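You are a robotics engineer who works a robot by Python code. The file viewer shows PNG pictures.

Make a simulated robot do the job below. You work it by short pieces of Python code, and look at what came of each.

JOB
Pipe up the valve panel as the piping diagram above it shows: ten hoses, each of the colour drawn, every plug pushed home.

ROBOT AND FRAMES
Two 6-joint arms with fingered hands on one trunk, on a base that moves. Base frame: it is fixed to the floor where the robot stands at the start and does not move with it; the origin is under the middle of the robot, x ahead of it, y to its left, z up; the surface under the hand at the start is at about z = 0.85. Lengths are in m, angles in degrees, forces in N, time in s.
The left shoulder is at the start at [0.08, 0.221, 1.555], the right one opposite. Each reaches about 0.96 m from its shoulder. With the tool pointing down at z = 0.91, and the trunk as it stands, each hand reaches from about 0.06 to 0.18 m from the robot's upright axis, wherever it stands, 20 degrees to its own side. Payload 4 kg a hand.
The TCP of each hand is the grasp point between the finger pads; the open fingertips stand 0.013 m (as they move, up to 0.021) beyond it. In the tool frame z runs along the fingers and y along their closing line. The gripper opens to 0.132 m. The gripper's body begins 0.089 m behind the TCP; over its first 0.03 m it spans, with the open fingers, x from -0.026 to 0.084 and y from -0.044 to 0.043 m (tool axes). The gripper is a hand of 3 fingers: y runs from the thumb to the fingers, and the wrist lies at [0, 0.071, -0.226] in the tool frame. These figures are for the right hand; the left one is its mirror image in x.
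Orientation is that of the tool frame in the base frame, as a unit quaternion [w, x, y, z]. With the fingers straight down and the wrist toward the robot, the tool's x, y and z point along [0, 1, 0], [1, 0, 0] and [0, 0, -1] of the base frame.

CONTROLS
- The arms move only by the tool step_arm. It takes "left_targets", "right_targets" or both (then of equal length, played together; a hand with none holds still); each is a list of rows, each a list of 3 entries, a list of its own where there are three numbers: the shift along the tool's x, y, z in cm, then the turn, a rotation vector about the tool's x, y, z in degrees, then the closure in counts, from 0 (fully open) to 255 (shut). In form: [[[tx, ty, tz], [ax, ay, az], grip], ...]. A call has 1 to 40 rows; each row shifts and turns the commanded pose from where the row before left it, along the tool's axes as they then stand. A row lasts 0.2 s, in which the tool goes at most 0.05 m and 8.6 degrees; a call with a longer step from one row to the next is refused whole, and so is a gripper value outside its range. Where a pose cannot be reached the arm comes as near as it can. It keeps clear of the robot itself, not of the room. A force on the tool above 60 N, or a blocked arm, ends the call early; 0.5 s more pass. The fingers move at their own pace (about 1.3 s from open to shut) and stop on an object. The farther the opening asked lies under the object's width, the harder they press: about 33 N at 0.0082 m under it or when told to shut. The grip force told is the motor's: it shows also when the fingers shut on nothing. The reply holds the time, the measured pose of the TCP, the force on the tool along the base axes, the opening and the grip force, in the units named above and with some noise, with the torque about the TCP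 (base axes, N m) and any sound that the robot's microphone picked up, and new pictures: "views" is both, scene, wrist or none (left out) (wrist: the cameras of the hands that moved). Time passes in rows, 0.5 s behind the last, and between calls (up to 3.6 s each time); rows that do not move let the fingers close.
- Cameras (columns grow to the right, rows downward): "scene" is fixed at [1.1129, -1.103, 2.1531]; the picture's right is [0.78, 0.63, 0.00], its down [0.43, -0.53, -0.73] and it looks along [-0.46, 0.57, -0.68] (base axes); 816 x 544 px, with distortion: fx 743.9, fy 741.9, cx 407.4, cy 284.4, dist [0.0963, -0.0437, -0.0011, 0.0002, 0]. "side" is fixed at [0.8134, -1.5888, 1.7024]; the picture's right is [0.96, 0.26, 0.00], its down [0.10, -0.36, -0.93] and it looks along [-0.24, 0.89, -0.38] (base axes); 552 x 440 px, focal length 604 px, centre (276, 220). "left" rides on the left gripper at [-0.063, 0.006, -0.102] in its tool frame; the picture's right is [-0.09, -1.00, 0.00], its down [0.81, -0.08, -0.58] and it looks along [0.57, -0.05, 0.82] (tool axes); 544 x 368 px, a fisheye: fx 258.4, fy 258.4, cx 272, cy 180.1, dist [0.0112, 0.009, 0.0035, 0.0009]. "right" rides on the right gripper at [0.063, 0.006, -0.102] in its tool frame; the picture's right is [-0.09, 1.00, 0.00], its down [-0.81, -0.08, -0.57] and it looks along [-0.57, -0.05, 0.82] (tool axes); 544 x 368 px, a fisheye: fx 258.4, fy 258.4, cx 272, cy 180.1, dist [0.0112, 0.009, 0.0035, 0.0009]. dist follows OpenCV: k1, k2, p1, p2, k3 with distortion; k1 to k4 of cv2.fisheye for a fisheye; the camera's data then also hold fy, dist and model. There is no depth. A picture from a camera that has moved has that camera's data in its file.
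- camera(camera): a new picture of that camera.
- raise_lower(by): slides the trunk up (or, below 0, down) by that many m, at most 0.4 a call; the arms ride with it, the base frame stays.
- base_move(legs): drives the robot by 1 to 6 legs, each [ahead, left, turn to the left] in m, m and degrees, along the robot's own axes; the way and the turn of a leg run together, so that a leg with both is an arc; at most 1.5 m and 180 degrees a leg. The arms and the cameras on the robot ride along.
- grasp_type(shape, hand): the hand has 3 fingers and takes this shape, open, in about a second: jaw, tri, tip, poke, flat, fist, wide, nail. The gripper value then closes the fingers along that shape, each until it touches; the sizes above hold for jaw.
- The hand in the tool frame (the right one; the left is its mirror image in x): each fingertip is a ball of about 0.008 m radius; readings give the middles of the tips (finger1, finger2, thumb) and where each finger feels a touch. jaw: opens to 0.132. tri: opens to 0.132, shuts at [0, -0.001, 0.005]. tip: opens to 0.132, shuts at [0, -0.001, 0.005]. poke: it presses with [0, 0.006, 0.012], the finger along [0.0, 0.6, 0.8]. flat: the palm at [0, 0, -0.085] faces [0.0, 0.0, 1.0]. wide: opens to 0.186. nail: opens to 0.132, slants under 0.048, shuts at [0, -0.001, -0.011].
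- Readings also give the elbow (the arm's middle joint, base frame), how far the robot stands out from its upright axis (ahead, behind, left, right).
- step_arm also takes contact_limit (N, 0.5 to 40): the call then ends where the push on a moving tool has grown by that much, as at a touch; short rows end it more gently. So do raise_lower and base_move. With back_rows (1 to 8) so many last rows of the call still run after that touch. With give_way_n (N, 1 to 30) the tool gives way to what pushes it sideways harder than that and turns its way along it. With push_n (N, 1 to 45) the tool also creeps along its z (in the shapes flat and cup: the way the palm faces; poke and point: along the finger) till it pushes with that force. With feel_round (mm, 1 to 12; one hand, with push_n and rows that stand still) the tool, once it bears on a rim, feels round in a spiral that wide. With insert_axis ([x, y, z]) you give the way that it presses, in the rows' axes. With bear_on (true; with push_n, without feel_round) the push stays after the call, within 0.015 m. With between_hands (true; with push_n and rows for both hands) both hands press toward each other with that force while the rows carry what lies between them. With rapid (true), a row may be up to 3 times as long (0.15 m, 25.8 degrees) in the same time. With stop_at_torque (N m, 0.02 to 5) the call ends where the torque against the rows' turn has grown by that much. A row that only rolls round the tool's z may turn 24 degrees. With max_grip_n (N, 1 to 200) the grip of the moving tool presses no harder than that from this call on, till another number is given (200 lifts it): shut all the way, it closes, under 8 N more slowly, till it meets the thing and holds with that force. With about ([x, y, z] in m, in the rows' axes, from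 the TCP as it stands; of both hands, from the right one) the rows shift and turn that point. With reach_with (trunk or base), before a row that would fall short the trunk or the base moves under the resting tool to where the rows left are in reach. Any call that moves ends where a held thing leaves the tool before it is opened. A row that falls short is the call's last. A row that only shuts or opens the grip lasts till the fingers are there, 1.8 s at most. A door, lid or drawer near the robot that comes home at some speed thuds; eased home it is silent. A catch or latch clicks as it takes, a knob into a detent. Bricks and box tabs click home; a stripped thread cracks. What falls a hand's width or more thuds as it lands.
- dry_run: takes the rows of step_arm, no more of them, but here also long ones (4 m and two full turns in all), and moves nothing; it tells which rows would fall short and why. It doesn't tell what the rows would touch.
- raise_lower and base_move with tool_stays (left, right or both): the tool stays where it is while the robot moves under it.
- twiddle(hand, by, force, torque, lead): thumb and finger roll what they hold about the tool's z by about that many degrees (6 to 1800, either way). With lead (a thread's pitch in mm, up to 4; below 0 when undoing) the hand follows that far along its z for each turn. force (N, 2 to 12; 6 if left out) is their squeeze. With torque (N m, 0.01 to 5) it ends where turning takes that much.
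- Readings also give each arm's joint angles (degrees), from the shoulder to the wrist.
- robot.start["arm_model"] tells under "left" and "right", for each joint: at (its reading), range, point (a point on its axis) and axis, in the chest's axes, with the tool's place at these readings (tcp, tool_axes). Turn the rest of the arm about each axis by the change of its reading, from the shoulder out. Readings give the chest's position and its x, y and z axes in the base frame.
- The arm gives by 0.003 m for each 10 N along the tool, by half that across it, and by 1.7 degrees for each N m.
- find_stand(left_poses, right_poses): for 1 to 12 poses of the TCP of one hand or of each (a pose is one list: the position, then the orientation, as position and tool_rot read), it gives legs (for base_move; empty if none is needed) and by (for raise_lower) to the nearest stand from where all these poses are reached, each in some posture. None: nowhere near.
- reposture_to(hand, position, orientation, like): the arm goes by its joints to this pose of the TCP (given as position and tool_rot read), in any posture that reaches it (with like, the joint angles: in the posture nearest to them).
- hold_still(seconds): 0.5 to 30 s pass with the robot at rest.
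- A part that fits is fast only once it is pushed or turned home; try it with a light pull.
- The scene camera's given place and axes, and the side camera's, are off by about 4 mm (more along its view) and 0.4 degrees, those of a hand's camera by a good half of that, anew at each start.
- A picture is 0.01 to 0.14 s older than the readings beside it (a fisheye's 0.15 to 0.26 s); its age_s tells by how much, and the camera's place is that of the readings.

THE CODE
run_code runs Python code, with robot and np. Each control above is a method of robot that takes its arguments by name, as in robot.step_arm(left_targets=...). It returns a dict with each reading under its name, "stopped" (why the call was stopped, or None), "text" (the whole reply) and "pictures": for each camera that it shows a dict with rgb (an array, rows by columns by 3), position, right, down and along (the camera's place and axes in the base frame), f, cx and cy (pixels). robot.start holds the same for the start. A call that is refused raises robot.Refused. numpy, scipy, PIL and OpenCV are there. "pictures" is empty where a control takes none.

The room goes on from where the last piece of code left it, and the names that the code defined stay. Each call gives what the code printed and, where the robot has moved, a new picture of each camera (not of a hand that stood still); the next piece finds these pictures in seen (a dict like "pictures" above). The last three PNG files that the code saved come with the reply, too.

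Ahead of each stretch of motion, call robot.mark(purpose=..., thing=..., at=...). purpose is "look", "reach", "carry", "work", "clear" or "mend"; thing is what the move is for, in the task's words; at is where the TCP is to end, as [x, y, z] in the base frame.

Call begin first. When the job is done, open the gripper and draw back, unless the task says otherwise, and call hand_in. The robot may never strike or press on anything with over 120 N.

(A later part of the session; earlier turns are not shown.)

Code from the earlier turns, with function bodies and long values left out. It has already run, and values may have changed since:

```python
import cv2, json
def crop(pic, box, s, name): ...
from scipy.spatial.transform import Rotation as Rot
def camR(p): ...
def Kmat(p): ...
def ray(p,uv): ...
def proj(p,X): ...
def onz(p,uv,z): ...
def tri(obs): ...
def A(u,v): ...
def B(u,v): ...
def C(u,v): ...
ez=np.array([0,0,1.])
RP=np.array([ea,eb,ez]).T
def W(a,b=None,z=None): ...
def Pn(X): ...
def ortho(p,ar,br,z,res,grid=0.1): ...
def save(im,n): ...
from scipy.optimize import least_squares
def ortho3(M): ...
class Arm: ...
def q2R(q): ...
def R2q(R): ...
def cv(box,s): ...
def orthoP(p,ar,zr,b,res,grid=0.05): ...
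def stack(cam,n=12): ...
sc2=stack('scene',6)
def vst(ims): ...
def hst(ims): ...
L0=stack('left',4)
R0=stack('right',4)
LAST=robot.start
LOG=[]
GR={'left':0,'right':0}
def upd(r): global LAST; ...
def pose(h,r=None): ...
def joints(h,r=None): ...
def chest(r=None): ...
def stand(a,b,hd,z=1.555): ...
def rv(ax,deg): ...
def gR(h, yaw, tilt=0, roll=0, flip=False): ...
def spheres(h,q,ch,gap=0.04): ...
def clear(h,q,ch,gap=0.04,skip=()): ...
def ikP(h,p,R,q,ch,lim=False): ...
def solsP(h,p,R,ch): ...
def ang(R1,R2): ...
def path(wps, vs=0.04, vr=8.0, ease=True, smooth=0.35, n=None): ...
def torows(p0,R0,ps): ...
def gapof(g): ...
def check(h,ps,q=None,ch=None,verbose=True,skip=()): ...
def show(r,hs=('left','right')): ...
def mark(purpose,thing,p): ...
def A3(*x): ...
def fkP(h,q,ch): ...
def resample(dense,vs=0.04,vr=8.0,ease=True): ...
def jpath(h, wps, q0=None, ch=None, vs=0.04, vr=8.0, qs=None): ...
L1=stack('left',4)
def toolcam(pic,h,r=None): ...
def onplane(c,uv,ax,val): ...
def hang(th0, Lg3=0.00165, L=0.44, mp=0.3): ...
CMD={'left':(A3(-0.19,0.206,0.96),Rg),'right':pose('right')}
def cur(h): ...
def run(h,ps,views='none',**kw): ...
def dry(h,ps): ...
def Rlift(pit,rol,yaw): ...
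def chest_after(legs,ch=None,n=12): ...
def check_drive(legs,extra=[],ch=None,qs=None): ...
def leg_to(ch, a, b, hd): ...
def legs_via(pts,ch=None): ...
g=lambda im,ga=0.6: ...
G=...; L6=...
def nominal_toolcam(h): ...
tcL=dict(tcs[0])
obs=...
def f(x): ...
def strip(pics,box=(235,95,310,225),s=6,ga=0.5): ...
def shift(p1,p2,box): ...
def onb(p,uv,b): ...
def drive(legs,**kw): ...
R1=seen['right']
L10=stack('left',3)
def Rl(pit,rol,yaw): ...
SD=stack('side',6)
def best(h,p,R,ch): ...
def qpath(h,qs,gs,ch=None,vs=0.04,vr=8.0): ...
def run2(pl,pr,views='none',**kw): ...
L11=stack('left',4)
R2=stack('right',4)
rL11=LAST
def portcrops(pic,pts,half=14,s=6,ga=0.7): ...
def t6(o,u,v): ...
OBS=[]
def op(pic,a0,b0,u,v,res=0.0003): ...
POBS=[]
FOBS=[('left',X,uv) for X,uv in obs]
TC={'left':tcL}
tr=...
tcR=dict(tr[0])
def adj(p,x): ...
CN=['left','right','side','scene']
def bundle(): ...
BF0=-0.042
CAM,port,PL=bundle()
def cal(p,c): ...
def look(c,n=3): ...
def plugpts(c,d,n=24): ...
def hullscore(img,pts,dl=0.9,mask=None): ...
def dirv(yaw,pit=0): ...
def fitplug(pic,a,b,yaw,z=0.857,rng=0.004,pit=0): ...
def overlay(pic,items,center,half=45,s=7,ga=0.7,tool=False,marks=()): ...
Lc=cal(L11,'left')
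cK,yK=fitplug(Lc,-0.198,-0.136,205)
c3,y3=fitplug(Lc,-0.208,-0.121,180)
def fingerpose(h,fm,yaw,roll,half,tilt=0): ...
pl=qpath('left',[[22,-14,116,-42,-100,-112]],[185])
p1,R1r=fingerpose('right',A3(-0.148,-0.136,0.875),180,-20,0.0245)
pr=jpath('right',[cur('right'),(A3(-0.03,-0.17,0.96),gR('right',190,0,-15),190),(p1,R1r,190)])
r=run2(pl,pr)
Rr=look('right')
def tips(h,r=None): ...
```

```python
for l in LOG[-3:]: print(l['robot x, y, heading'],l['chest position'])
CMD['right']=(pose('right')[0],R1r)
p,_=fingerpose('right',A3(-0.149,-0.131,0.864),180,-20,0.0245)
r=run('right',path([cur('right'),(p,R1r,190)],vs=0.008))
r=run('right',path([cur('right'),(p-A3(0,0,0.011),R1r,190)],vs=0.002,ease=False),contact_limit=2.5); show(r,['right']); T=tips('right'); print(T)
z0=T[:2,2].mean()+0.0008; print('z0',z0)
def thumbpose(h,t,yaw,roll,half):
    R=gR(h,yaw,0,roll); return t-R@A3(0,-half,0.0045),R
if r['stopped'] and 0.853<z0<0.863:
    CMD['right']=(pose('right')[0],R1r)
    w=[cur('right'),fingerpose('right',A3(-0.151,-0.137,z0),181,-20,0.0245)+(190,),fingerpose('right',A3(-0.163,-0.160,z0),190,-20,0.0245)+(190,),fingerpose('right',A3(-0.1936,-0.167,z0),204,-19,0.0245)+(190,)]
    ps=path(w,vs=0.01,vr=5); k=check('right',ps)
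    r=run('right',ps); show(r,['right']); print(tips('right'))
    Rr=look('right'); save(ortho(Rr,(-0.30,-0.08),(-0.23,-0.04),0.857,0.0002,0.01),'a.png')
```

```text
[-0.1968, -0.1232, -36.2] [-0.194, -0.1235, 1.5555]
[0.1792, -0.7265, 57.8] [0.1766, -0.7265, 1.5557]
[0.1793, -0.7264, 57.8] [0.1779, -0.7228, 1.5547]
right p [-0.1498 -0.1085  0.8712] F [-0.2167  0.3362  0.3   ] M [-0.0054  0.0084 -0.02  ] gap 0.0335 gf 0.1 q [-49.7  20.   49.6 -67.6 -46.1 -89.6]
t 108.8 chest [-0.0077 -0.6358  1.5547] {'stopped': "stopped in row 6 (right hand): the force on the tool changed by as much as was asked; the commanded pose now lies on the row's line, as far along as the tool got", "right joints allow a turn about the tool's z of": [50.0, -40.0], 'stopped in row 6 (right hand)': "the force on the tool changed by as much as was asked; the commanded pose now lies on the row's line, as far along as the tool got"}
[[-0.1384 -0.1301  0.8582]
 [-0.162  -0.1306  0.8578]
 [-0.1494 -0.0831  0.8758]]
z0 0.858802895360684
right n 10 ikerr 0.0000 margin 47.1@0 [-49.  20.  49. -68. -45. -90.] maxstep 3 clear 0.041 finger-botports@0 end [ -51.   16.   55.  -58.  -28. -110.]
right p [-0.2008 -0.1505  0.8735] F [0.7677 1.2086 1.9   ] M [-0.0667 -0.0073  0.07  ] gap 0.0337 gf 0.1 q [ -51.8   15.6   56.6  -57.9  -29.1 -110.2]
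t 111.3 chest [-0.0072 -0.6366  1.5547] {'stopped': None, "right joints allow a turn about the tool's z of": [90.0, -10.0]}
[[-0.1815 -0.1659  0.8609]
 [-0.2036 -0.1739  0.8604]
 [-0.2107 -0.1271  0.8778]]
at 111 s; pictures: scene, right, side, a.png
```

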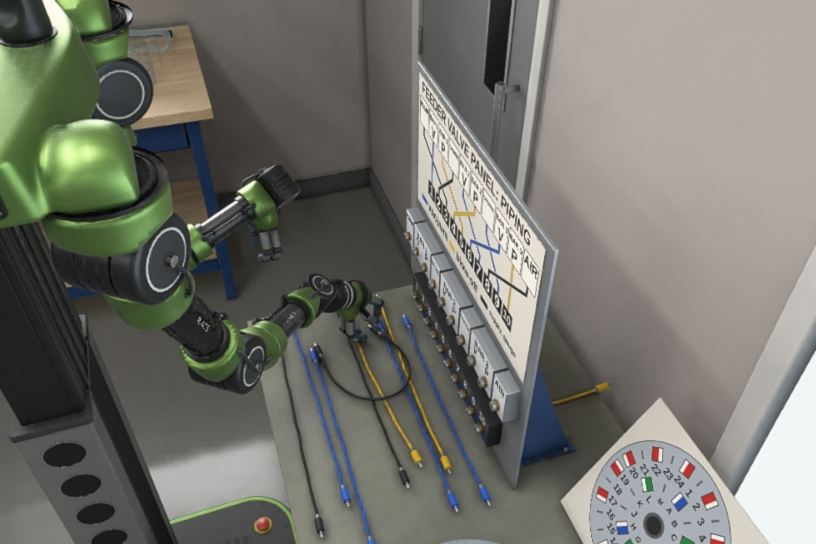

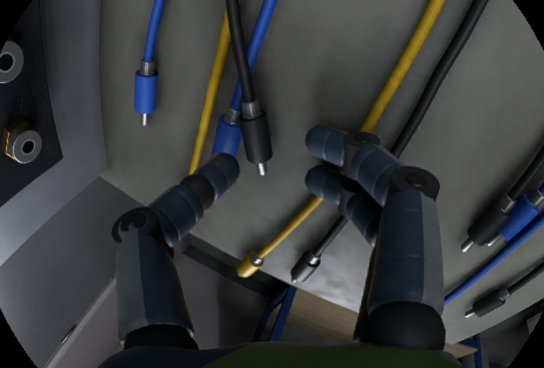

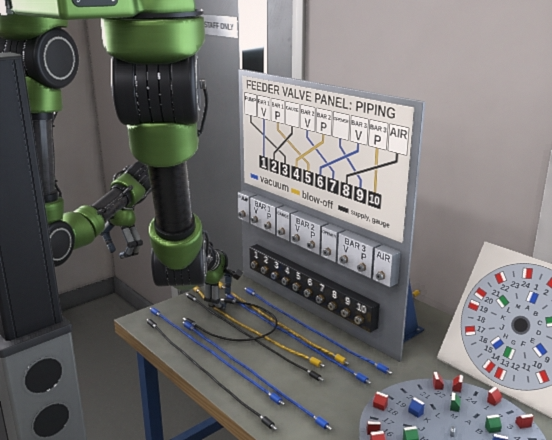

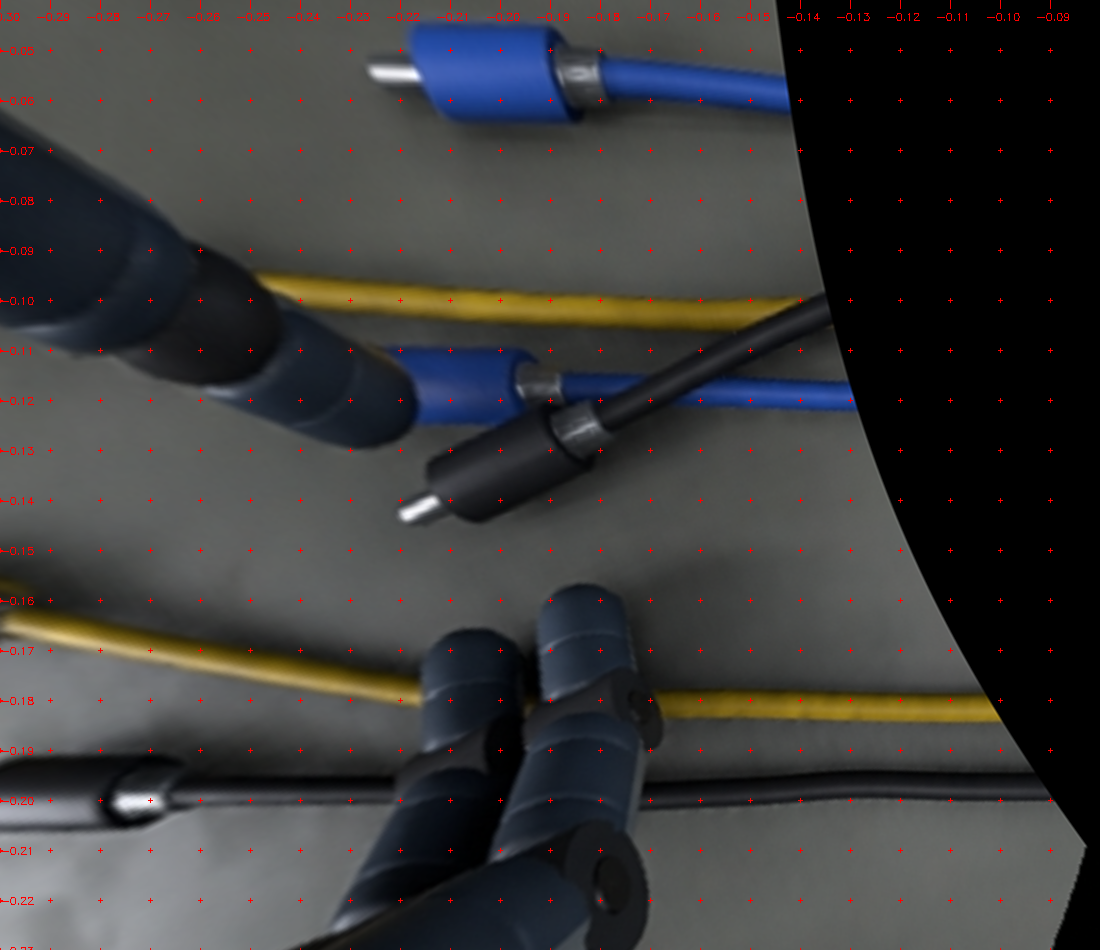

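```python
CMD['right']=(pose('right')[0],CMD['right'][1])
def half(g): return gapof(g)/2+0.008
w=[cur('right')]+[thumbpose('right',A3(*t),205,ro,half(g))+(g,) for t,ro,g in[((-0.2055,-0.1265,0.870),-14,204),((-0.203,-0.133,0.868),-11,208),((-0.2015,-0.136,0.8645),-6,211),((-0.2005,-0.135,0.860),0,211)]]
ps=path(w,vs=0.004,vr=3); k=check('right',ps)
r=run('right',ps,contact_limit=6); show(r,['right']); print(tips('right'),r['right_fingertips'])
Rr=look('right'); save(ortho(Rr,(-0.27,-0.12),(-0.21,-0.09),0.857,0.00015,0.01),'a.png')
```

```text
right n 10 ikerr 0.0000 margin 29.7@9 [ -47.   25.   47.  -24.  -37. -142.] maxstep 5 clear 0.066 hand-botports@9 end [ -47.   25.   47.  -24.  -37. -142.]
right p [-0.1943 -0.1507  0.8705] F [0.0056 0.3605 0.9   ] M [ 0.0222  0.0024 -0.02  ] gap 0.0226 gf 0.1 q [ -48.9   19.7   54.6  -33.6  -33.7 -134.1]
t 113.6 chest [-0.0073 -0.6366  1.5546] {'stopped': "stopped in row 8 (right hand): the force on the tool changed by as much as was asked; the commanded pose now lies on the row's line, as far along as the tool got", 'right_touch': [None, None, [-0.0003, -0.0153, 0.0104]], "right joints allow a turn about the tool's z of": [70.0, -10.0], 'stopped in row 8 (right hand)': "the force on the tool changed by as much as was asked; the commanded pose now lies on the row's line, as far along as the tool got"}
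[[-0.1757 -0.162   0.8628]
 [-0.1974 -0.1724  0.8632]
 [-0.2034 -0.1297  0.8693]] [[0.012, 0.019, 0.0051], [-0.012, 0.0192, 0.0047], [0.0006, -0.0225, 0.0043]]
at 114 s; pictures: scene, right, side, a.png
```

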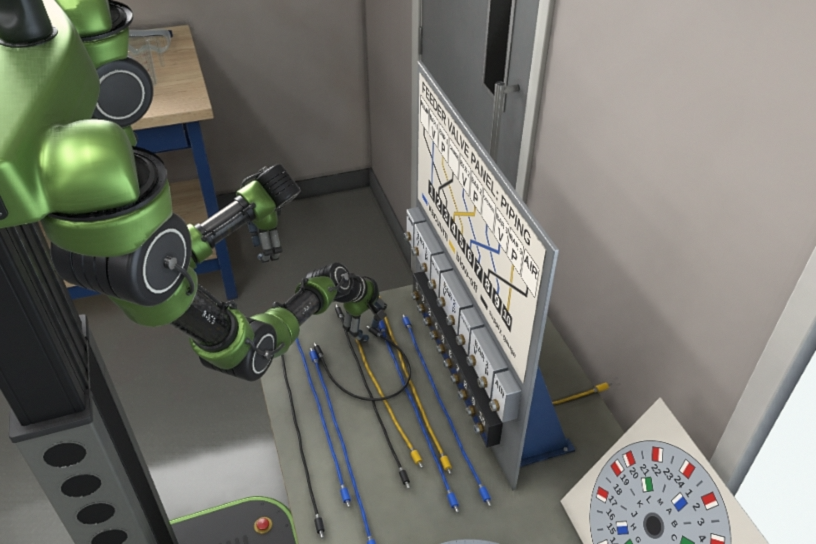

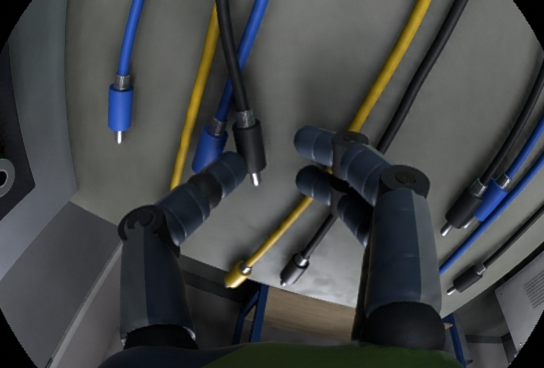

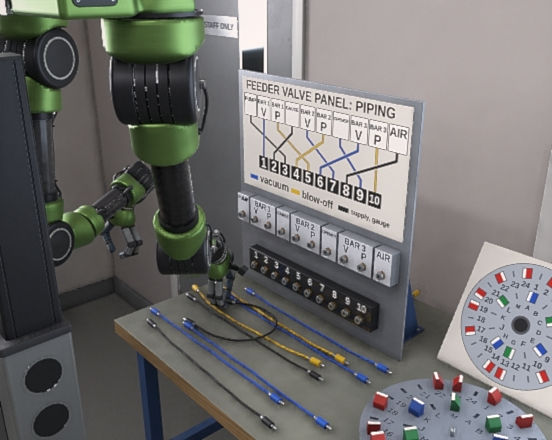

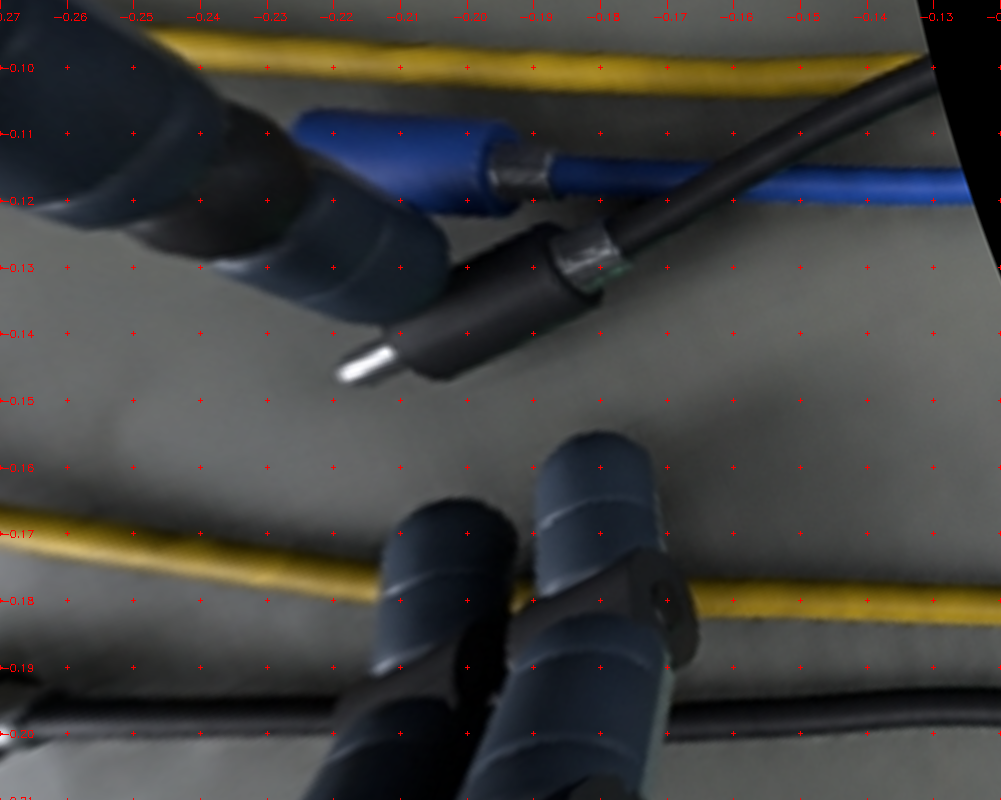

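```python
CMD['right']=pose('right'); GR['right']=211
t0=pose('right')[0]+pose('right')[1]@A3(0,-half(211),0.0045); print(t0)
u=dirv(292)
w=[cur('right')]+[thumbpose('right',t0+u*s+A3(0,0,dz),205,ro,half(211))+(211,) for s,dz,ro in[(0.001,0.0005,-4),(0.0135,0.0005,-2)]]
ps=path(w,vs=0.003,vr=3)
r=run('right',ps,contact_limit=6); show(r,['right']); print(tips('right'),r['right_fingertips'])
Rr=look('right'); save(ortho(Rr,(-0.27,-0.12),(-0.21,-0.09),0.857,0.00015,0.01),'a.png')
```

```text
[-0.2026 -0.1327  0.8687]
right p [-0.1898 -0.1629  0.8738] F [-1.1357  0.1009  0.8   ] M [-0.0084 -0.0054  0.    ] gap 0.023 gf 0.1 q [ -48.6   20.5   55.3  -25.9  -39.4 -141. ]
t 116.8 chest [-0.0076 -0.6363  1.5547] {'stopped': None, "right joints allow a turn about the tool's z of": [60.0, -10.0]}
[[-0.171  -0.1749  0.868 ]
 [-0.1927 -0.1852  0.8684]
 [-0.1981 -0.1443  0.8704]] [[0.012, 0.019, 0.0051], [-0.012, 0.0192, 0.0047], [0.0003, -0.0202, 0.0041]]
at 117 s; pictures: scene, right, side, a.png
```

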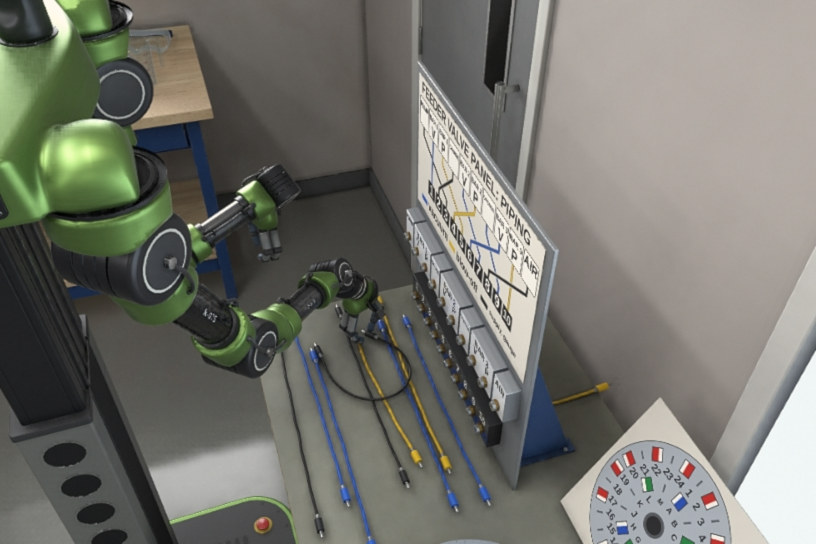

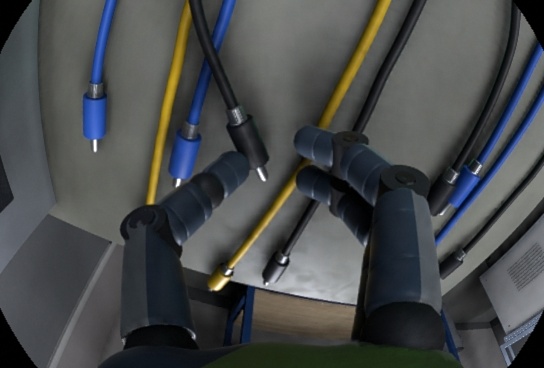

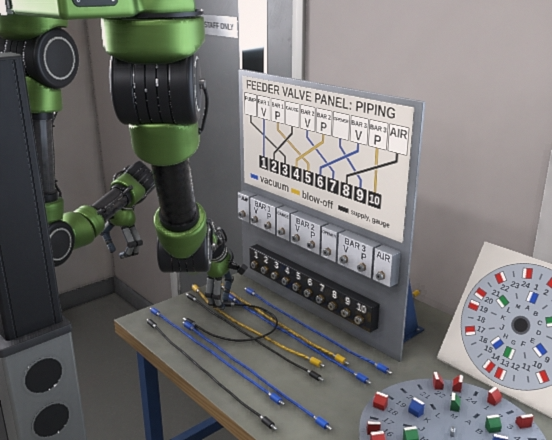

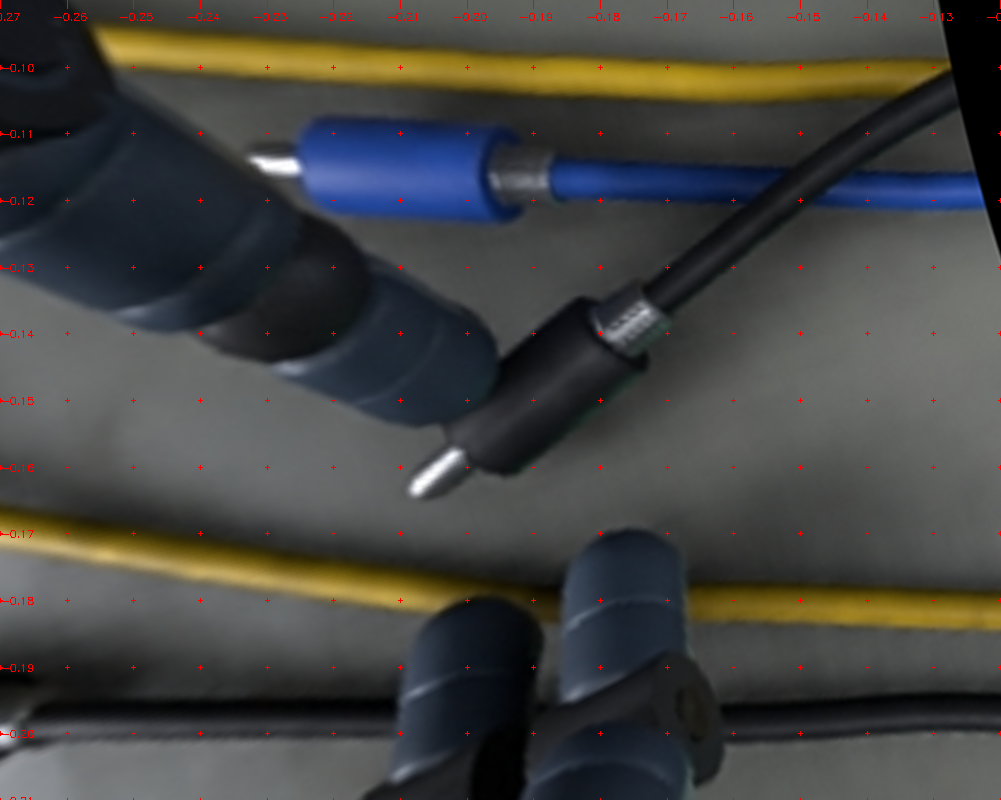

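```python
def look(c,n=3):
    raw=stack(c,n); p=cal(raw,c); p['name']=c
    if c in TC:
        Rt=ortho3(camR(raw).T@camR(TC[c])); p['tcp']=(Pn(raw['position']-Rt@TC[c]['position']),RP.T@Rt)
    return p
def tcam(pic):
    c=adj(TC[pic['name']],CAM[pic['name']]); c['rgb']=pic['rgb']; return c
def sync(h,pic): CMD[h]=pic['tcp']
def grasp_pose(h,c,yaw,tilt=7,roll=0,dy=0,up=0.0015):
    R=gR(h,yaw,tilt,roll); p=c-R@A3(0,-0.0005+dy,0.005)
    low=min((p+R@A3(x,y,0.0052))[2] for x,y in((0.012,0.02),(-0.012,0.02),(0,-0.02)))
    p=p+A3(0,0,0.858+up-low); return p,R
Rr=look('right'); print(Rr['tcp'][0],pose('right')[0])
c,yw=fitplug(Rr,-0.189,-0.149,219); print(c,yw); save(overlay(Rr,[(c,dirv(yw))],c,50,8),'a.png')
sync('right',Rr)
pg,Rg=grasp_pose('right',c,yw,7,0,dy=0.001)
ps=path([cur('right'),(pg+A3(0,0,0.008),Rg,211),(pg,Rg,211)],vs=0.005,vr=5); k=check('right',ps)
if dry('right',ps) and k['margin']>1:
    mark('reach','black hose plug',pg)
    r=run('right',ps); show(r,['right']); print(tips('right'))
    Rr=look('right'); c2,yw2=fitplug(Rr,c[0],c[1],yw,rng=0.002); p,R=Rr['tcp']; print(c2,yw2,'in tool',R.T@(c2-p),R.T@dirv(yw2))
    save(overlay(Rr,[(c2,dirv(yw2))],c2,70,7,marks=[p+R@np.array(t) for t in r['right_fingertips']]),'b.png')
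```

```text
[-0.19   -0.163   0.8721] [-0.1898 -0.1629  0.8738]
[-0.1876 -0.1478  0.857 ] 220.6156151047942
right n 8 ikerr 0.0000 margin -10.2@7 [ -41.   24.   49.    9.  -33. -182.] maxstep 10 clear 0.038 cam-botports@7 end [ -41.   24.   49.    9.  -33. -182.]
right hand would fall short: row 5 (row 5: joint 6 at its end (1 is at the shoulder); short by 0.003 m and 3.0 degrees; the last pose is in reach with the trunk moved by -0.5 m; with reach_with the robot looks for a place from which the rows are in reach)
at 117 s; pictures: scene, side, a.png
```

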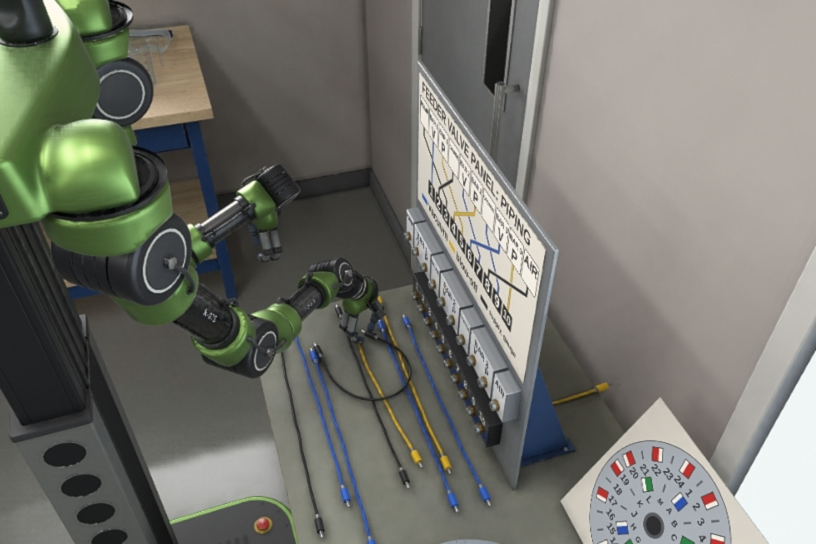

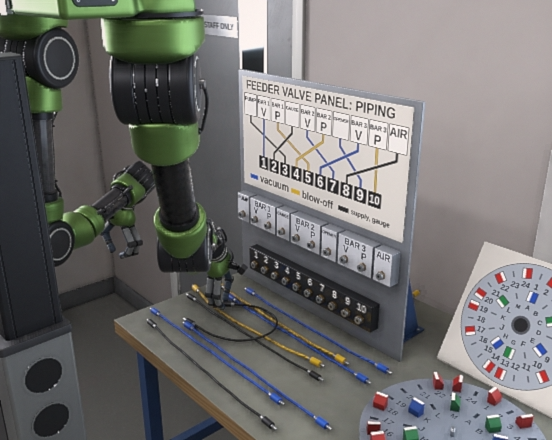

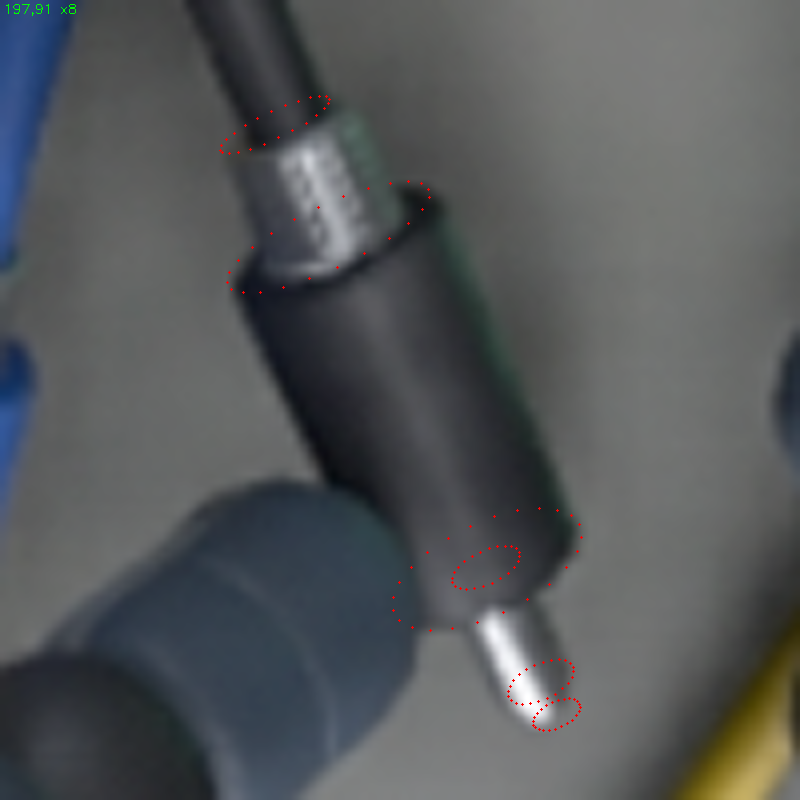

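```python
pg,Rg=grasp_pose('right',c,212,7,0,dy=0.001)
ps=path([cur('right'),(pg+A3(0,0,0.008),Rg,209),(pg,Rg,209)],vs=0.005,vr=5); k=check('right',ps)
if dry('right',ps) and k['margin']>1:
    mark('reach','black hose plug',pg)
    r=run('right',ps); show(r,['right']); print(tips('right'))
    Rr=look('right'); c2,yw2=fitplug(Rr,c[0],c[1],yw,rng=0.002); p,R=Rr['tcp']; print(c2,yw2,'in tool',R.T@(c2-p),R.T@dirv(yw2))
    save(overlay(Rr,[(c2,dirv(yw2))],c2,70,7,marks=[p+R@np.array(t) for t in r['right_fingertips']]),'b.png')
```

```text
right n 7 ikerr 0.0000 margin 7.2@5 [ -42.   23.   51.   -3.  -33. -165.] maxstep 7 clear 0.048 cam-botports@6 end [ -42.   23.   50.   -3.  -33. -165.]
every row is in reach
right p [-0.1862 -0.1466  0.868 ] F [-0.1737 -0.4689  0.6   ] M [ 0.0163 -0.0252  0.    ] gap 0.0234 gf 0.1 q [ -42.4   22.2   51.8   -2.9  -33.3 -164.7]
t 118.6 chest [-0.0076 -0.6361  1.5547] {'stopped': None, "right joints allow a turn about the tool's z of": [70.0, 0.0]}
[[-0.1665 -0.1567  0.8614]
 [-0.1865 -0.1695  0.8648]
 [-0.1975 -0.1297  0.8643]]
[-0.1896 -0.1424  0.857 ] 208.82872910660618 in tool [-0.0005 -0.0056  0.0098] [-0.9906 -0.058   0.1235]
at 119 s; pictures: scene, right, side, b.png
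```

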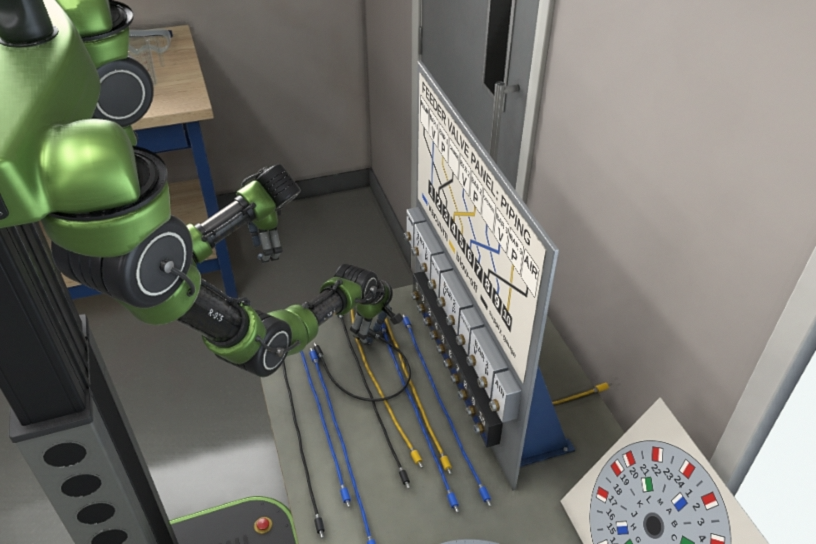

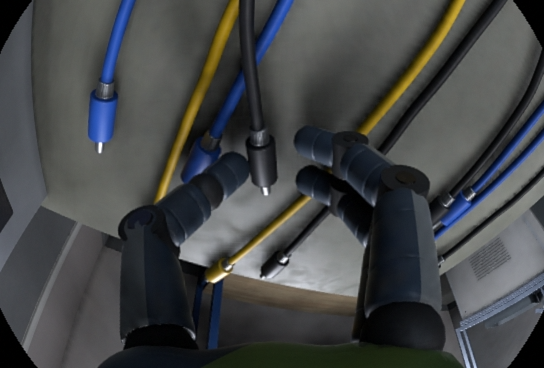

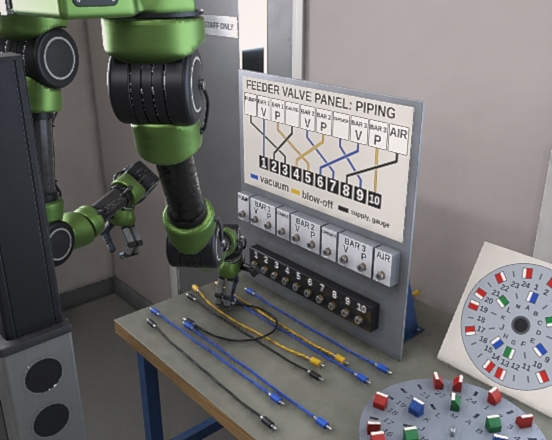

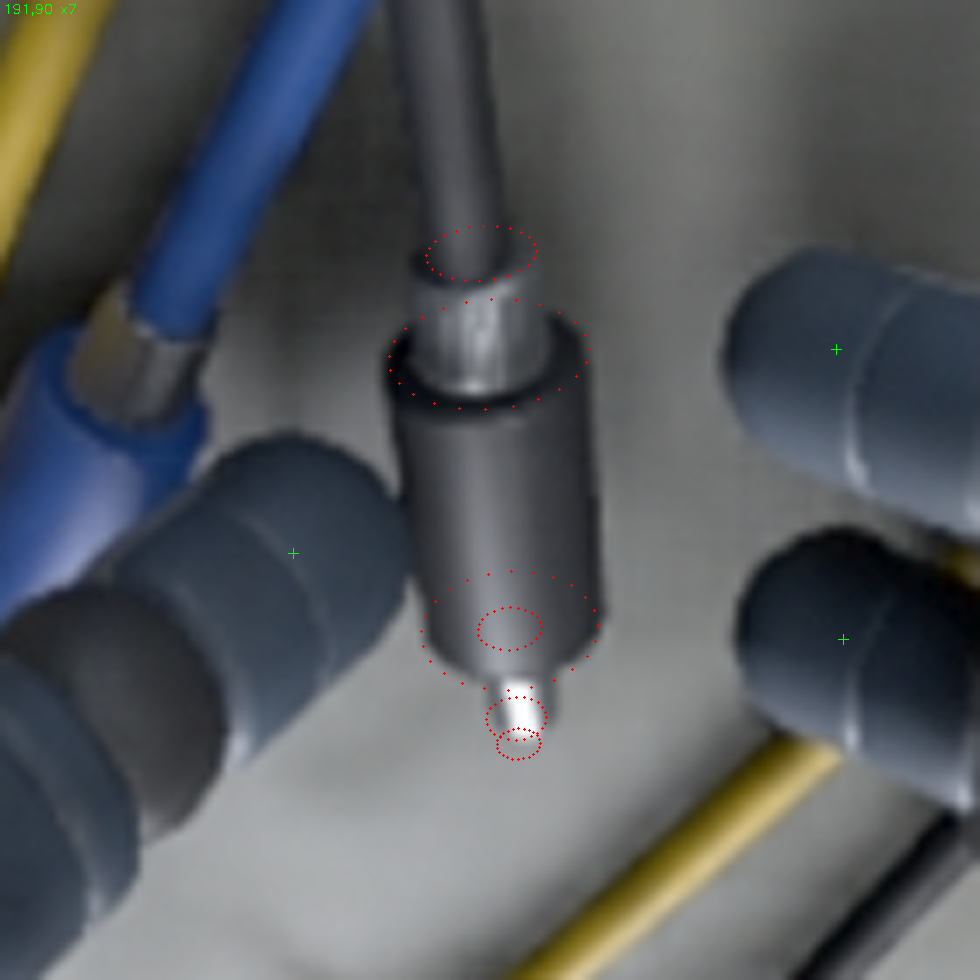

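```python
def fitheld(pic,x0=None,zc=None):
    # plug pose in the tool frame: centre (x,y,z), yaw about z, pitch about y
    from scipy.optimize import minimize
    h=pic['name']; tc=tcam(pic); img=G(pic['rgb'],0.7).astype(float); sx=-1 if h=='right' else 1
    x0=np.array(x0 if x0 is not None else [0,-0.5,5,0,7],float)
    def pose_(x): 
        y,p=np.radians(x[3:5]); return x[:3]/1000,A3(sx*np.cos(y)*np.cos(p),np.sin(y)*np.cos(p),np.sin(p))
    def sc_(x):
        P=plugpts(*pose_(x))
        return -hullscore(img,proj(tc,np.vstack([P['front'],P['rear']])),1.0)-0.5*hullscore(img,proj(tc,np.vstack([P['pin0'],P['pin1'],P['tip']])),1.0)-0.4*hullscore(img,proj(tc,P['rear']),0.8)+0.02*(x[2]-x0[2])**2+0.002*(x[4]-x0[4])**2
    best=None
    for dx in(-1.5,0,1.5):
        for dy in(-1,1):
            x=x0+[dx,dy,0,0,0]; s=minimize(sc_,x,method='Nelder-Mead',options=dict(initial_simplex=np.vstack([x,x+np.diag([.7,.7,.7,2,3])]),xatol=.03,fatol=1e-3,maxfev=500))
            if best is None or s.fun<best.fun: best=s
    return best.x,pose_(best.x)
mark('reach','black hose plug',pg)
r=upd(robot.step_arm(right_targets=[[[-0.05,0.25,0.15],[0,0,0],215]],views='none'))
r=upd(robot.step_arm(right_targets=[[[0,0,0],[0,0,0],215]]*3+[[[0,0,0],[0,0,0],255]],push_n=3,max_grip_n=8,views='none')); GR['right']=255
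show(r,['right']); print(r['right_fingertips']); print(tips('right'))
Rh=look('right'); x,hp=fitheld(Rh); print(x); save(overlay(tcam(Rh),[hp],hp[0],70,7,tool=True,marks=r['right_fingertips']),'a.png')
```

```text
right p [-0.1865 -0.149   0.8667] F [-0.1326  0.3904  2.3   ] M [-0.0144 -0.0331  0.04  ] gap 0.0104 gf 7.7 q [ -42.5   21.9   52.1   -3.1  -33.4 -164.5]
t 121.6 chest [-0.0074 -0.6363  1.5547] {'stopped': None, 'left_mean force': [-0.08, 0.22, -0.07], 'right_mean force': [0.36, -0.6, 3.58], 'right_touch': [[0.0127, 0.0095, 0.0075], [-0.0111, 0.0079, 0.0082], [-0.0002, -0.0058, 0.0048]], "right joints allow a turn about the tool's z of": [70.0, 0.0]}
[[0.0113, 0.0138, 0.0044], [-0.0118, 0.0134, 0.0054], [0.0, -0.012, 0.0028]]
[[-0.1701 -0.155   0.8609]
 [-0.1899 -0.1669  0.8628]
 [-0.1932 -0.139   0.8639]]
[ 3.5543 -0.0104  5.6543 -2.7201  8.8935]
at 122 s; pictures: scene, right, side, a.png
```

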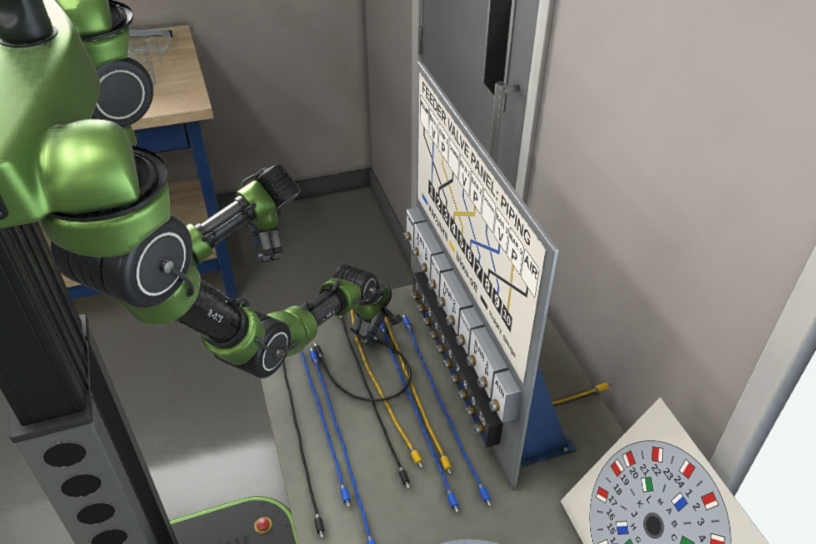

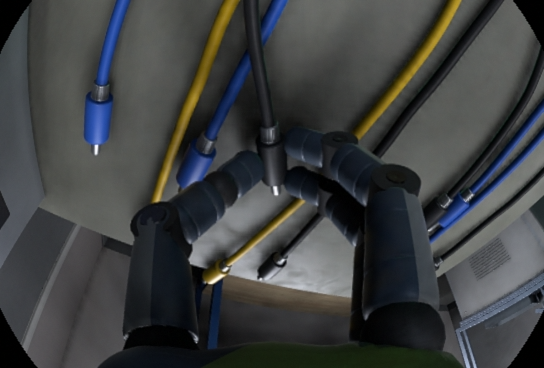

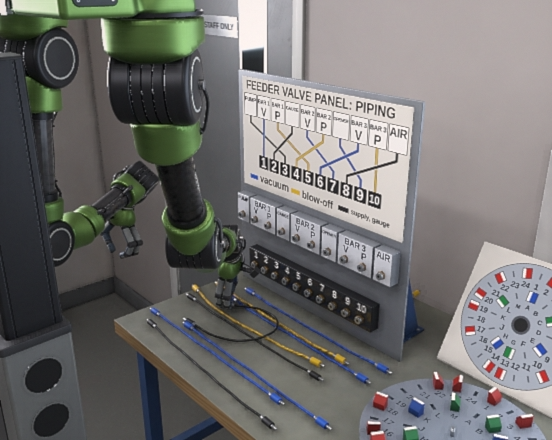

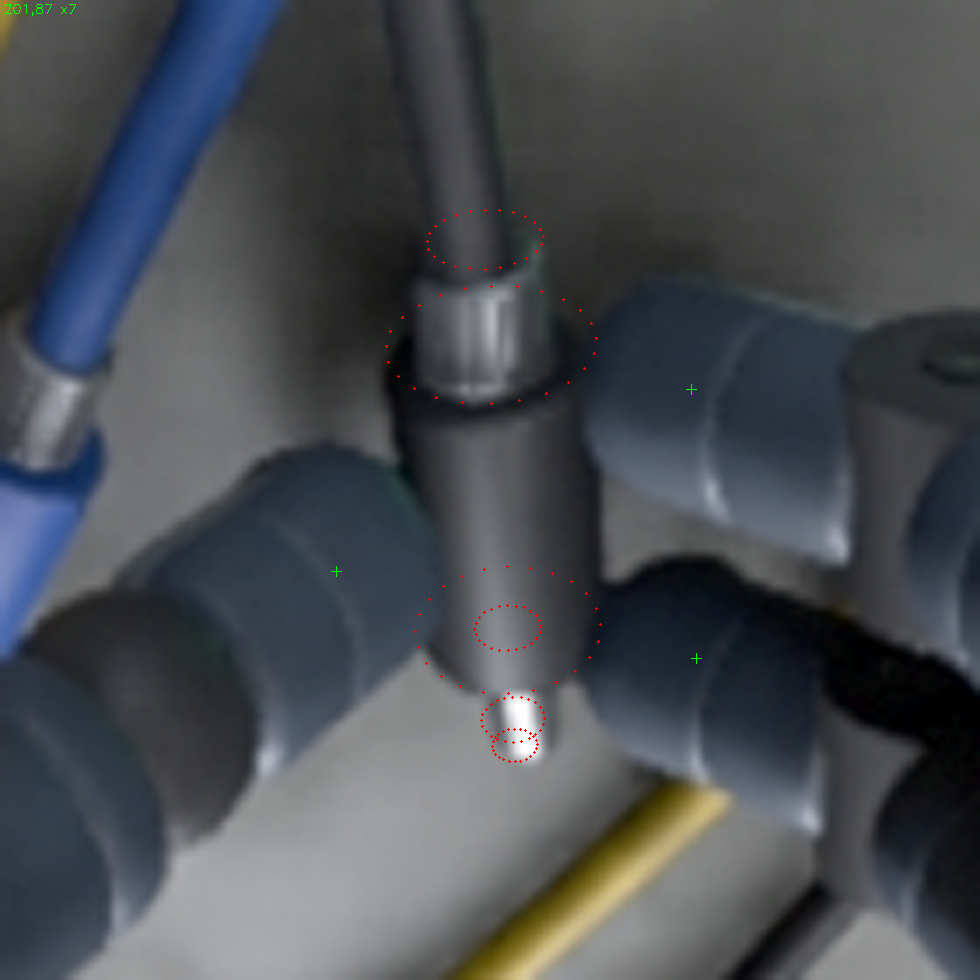

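```python
sync('right',Rh); print(Rh['tcp'][0])
p,R=CMD['right']
r=upd(robot.step_arm(right_targets=[[[0,0,0],[0,0,0],219]],views='none')); GR['right']=219
ps=path([cur('right'),(p+A3(0,0,-0.009),R,219)],vs=0.0015,ease=False)
r=run('right',ps,contact_limit=9); show(r,['right']); print(r['right_fingertips']); print(tips('right'))
Rr=look('right'); c2,yw2=fitplug(Rr,-0.187,-0.146,210,rng=0.003); p,R=Rr['tcp']; print(p,c2,yw2,'in tool',R.T@(c2-p),R.T@dirv(yw2))
save(overlay(Rr,[(c2,dirv(yw2))],c2,70,7,marks=[p+R@np.array(t) for t in r['right_fingertips']]),'b.png')
```

```text
[-0.186  -0.1499  0.8651]
right p [-0.1865 -0.1481  0.8666] F [-1.2366 -1.0348  5.9   ] M [-0.0798 -0.1347 -0.01  ] gap 0.0178 gf 0.0 q [ -42.5   22.3   51.7   -3.2  -33.5 -164.5]
t 124.7 chest [-0.0075 -0.6365  1.5546] {'stopped': "stopped in row 6 (right hand): the force on the tool changed by as much as was asked; the commanded pose now lies on the row's line, as far along as the tool got", 'right_touch': [[0.0157, 0.0193, 0.0157], None, None], "right joints allow a turn about the tool's z of": [70.0, 0.0], 'stopped in row 6 (right hand)': "the force on the tool changed by as much as was asked; the commanded pose now lies on the row's line, as far along as the tool got"}
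[[0.0122, 0.0189, 0.0058], [-0.012, 0.017, 0.0049], [-0.0003, -0.0161, 0.004]]
[[-0.1668 -0.158   0.8594]
 [-0.1881 -0.1691  0.8632]
 [-0.1958 -0.1348  0.8627]]
[-0.1868 -0.1473  0.866 ] [-0.1871 -0.1461  0.857 ] 212.26025180952217 in tool [ 0.0015 -0.0012  0.0089] [-0.9925  0.0003  0.122 ]
at 125 s; pictures: scene, right, side, b.png
```

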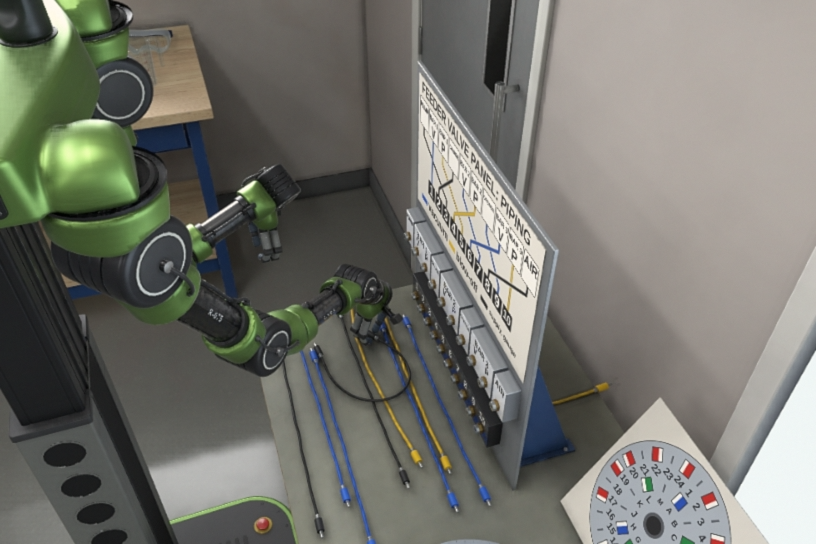

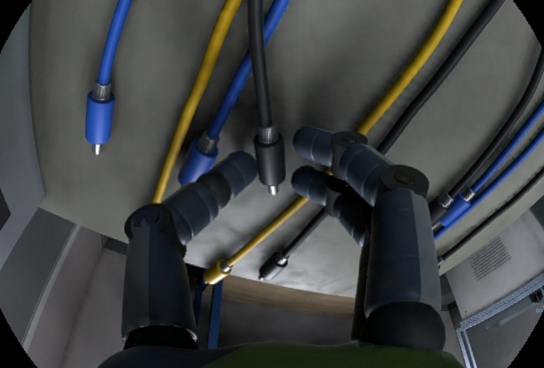

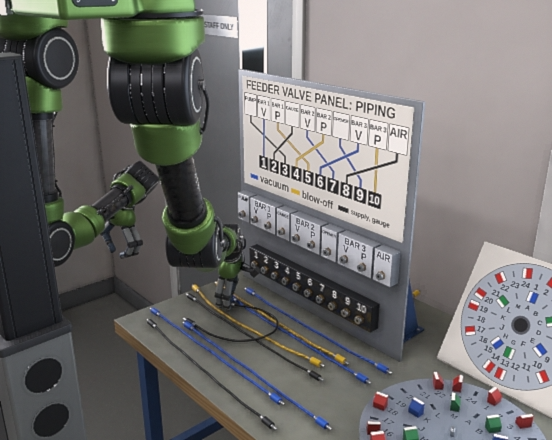

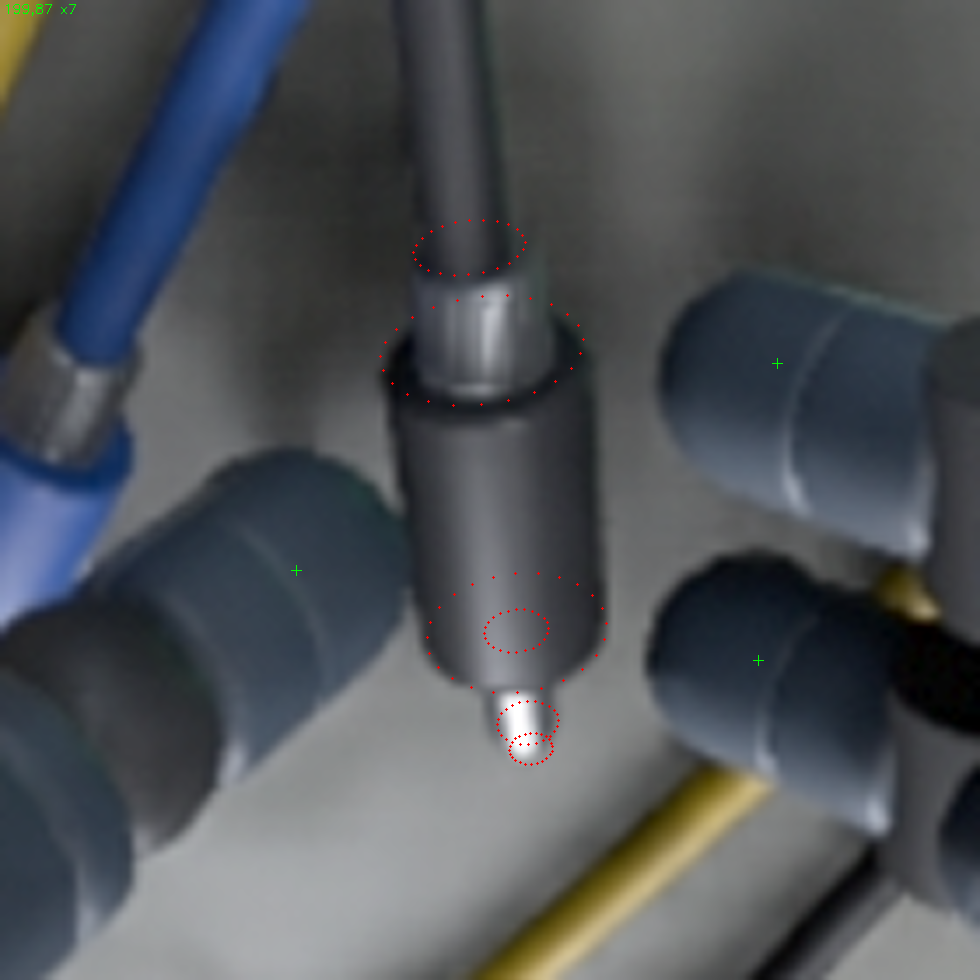

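```python
sync('right',Rr)
pg,Rg=grasp_pose('right',c2+0.0005*dirv(212),212,0,1,dy=0.0002,up=0.0035); print(pg)
ps=path([cur('right'),(pg,Rg,219)],vs=0.003,vr=2.5,ease=False)
mark('reach','black hose plug',pg)
r=run('right',ps)
r=upd(robot.step_arm(right_targets=[[[0,0,0],[0,0,0],219]]*3+[[[0,0,0],[0,0,0],255]],push_n=5,max_grip_n=8,views='none')); GR['right']=255
show(r,['right']); print(r['right_fingertips']); print(tips('right'))
def wedge(h,r=None):
    r=r or LAST; T=np.array(r[h+'_fingertips']); out=[]
    for t,c in zip(T,r.get(h+'_touch') or [None]*3):
        out.append(None if c is None else (round(np.degrees(np.arctan2(c[2]-t[2],abs(c[1]-t[1])))),round((c[0]-t[0])*1000,1)))
    return out
print(wedge('right'))
Rh=look('right'); x,hp=fitheld(Rh,[0,-0.5,7,0,0]); print(x); save(overlay(tcam(Rh),[hp],hp[0],70,7,tool=True,marks=r['right_fingertips']),'a.png')
```

```text
[-0.1875 -0.1465  0.867 ]
right p [-0.1859 -0.1474  0.8639] F [-0.2298  1.2795  5.5   ] M [ 0.0643  0.0295 -0.01  ] gap 0.0128 gf 8.1 q [ -45.5   24.1   48.6  -15.5  -34.9 -156.2]
t 127.9 chest [-0.0082 -0.6364  1.5552] {'stopped': None, 'left_mean force': [-0.07, -0.04, 0.12], 'right_mean force': [-0.16, -0.34, 4.71], 'right_touch': [[0.0122, 0.0071, 0.007], [-0.0111, 0.006, 0.0062], [0.0007, -0.0121, 0.0093]], "right joints allow a turn about the tool's z of": [50.0, 0.0]}
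[[0.0121, 0.0128, 0.0053], [-0.0119, 0.0116, 0.0047], [-0.0007, -0.0143, 0.0028]]
[[-0.1688 -0.1518  0.8586]
 [-0.1898 -0.1636  0.8593]
 [-0.1941 -0.1357  0.861 ]]
[(17, np.float64(0.1)), (15, np.float64(0.8)), (71, np.float64(1.4))]
[ 0.9507 -1.6968  6.7809 -0.2053  4.0001]
at 128 s; pictures: scene, right, side, a.png
```

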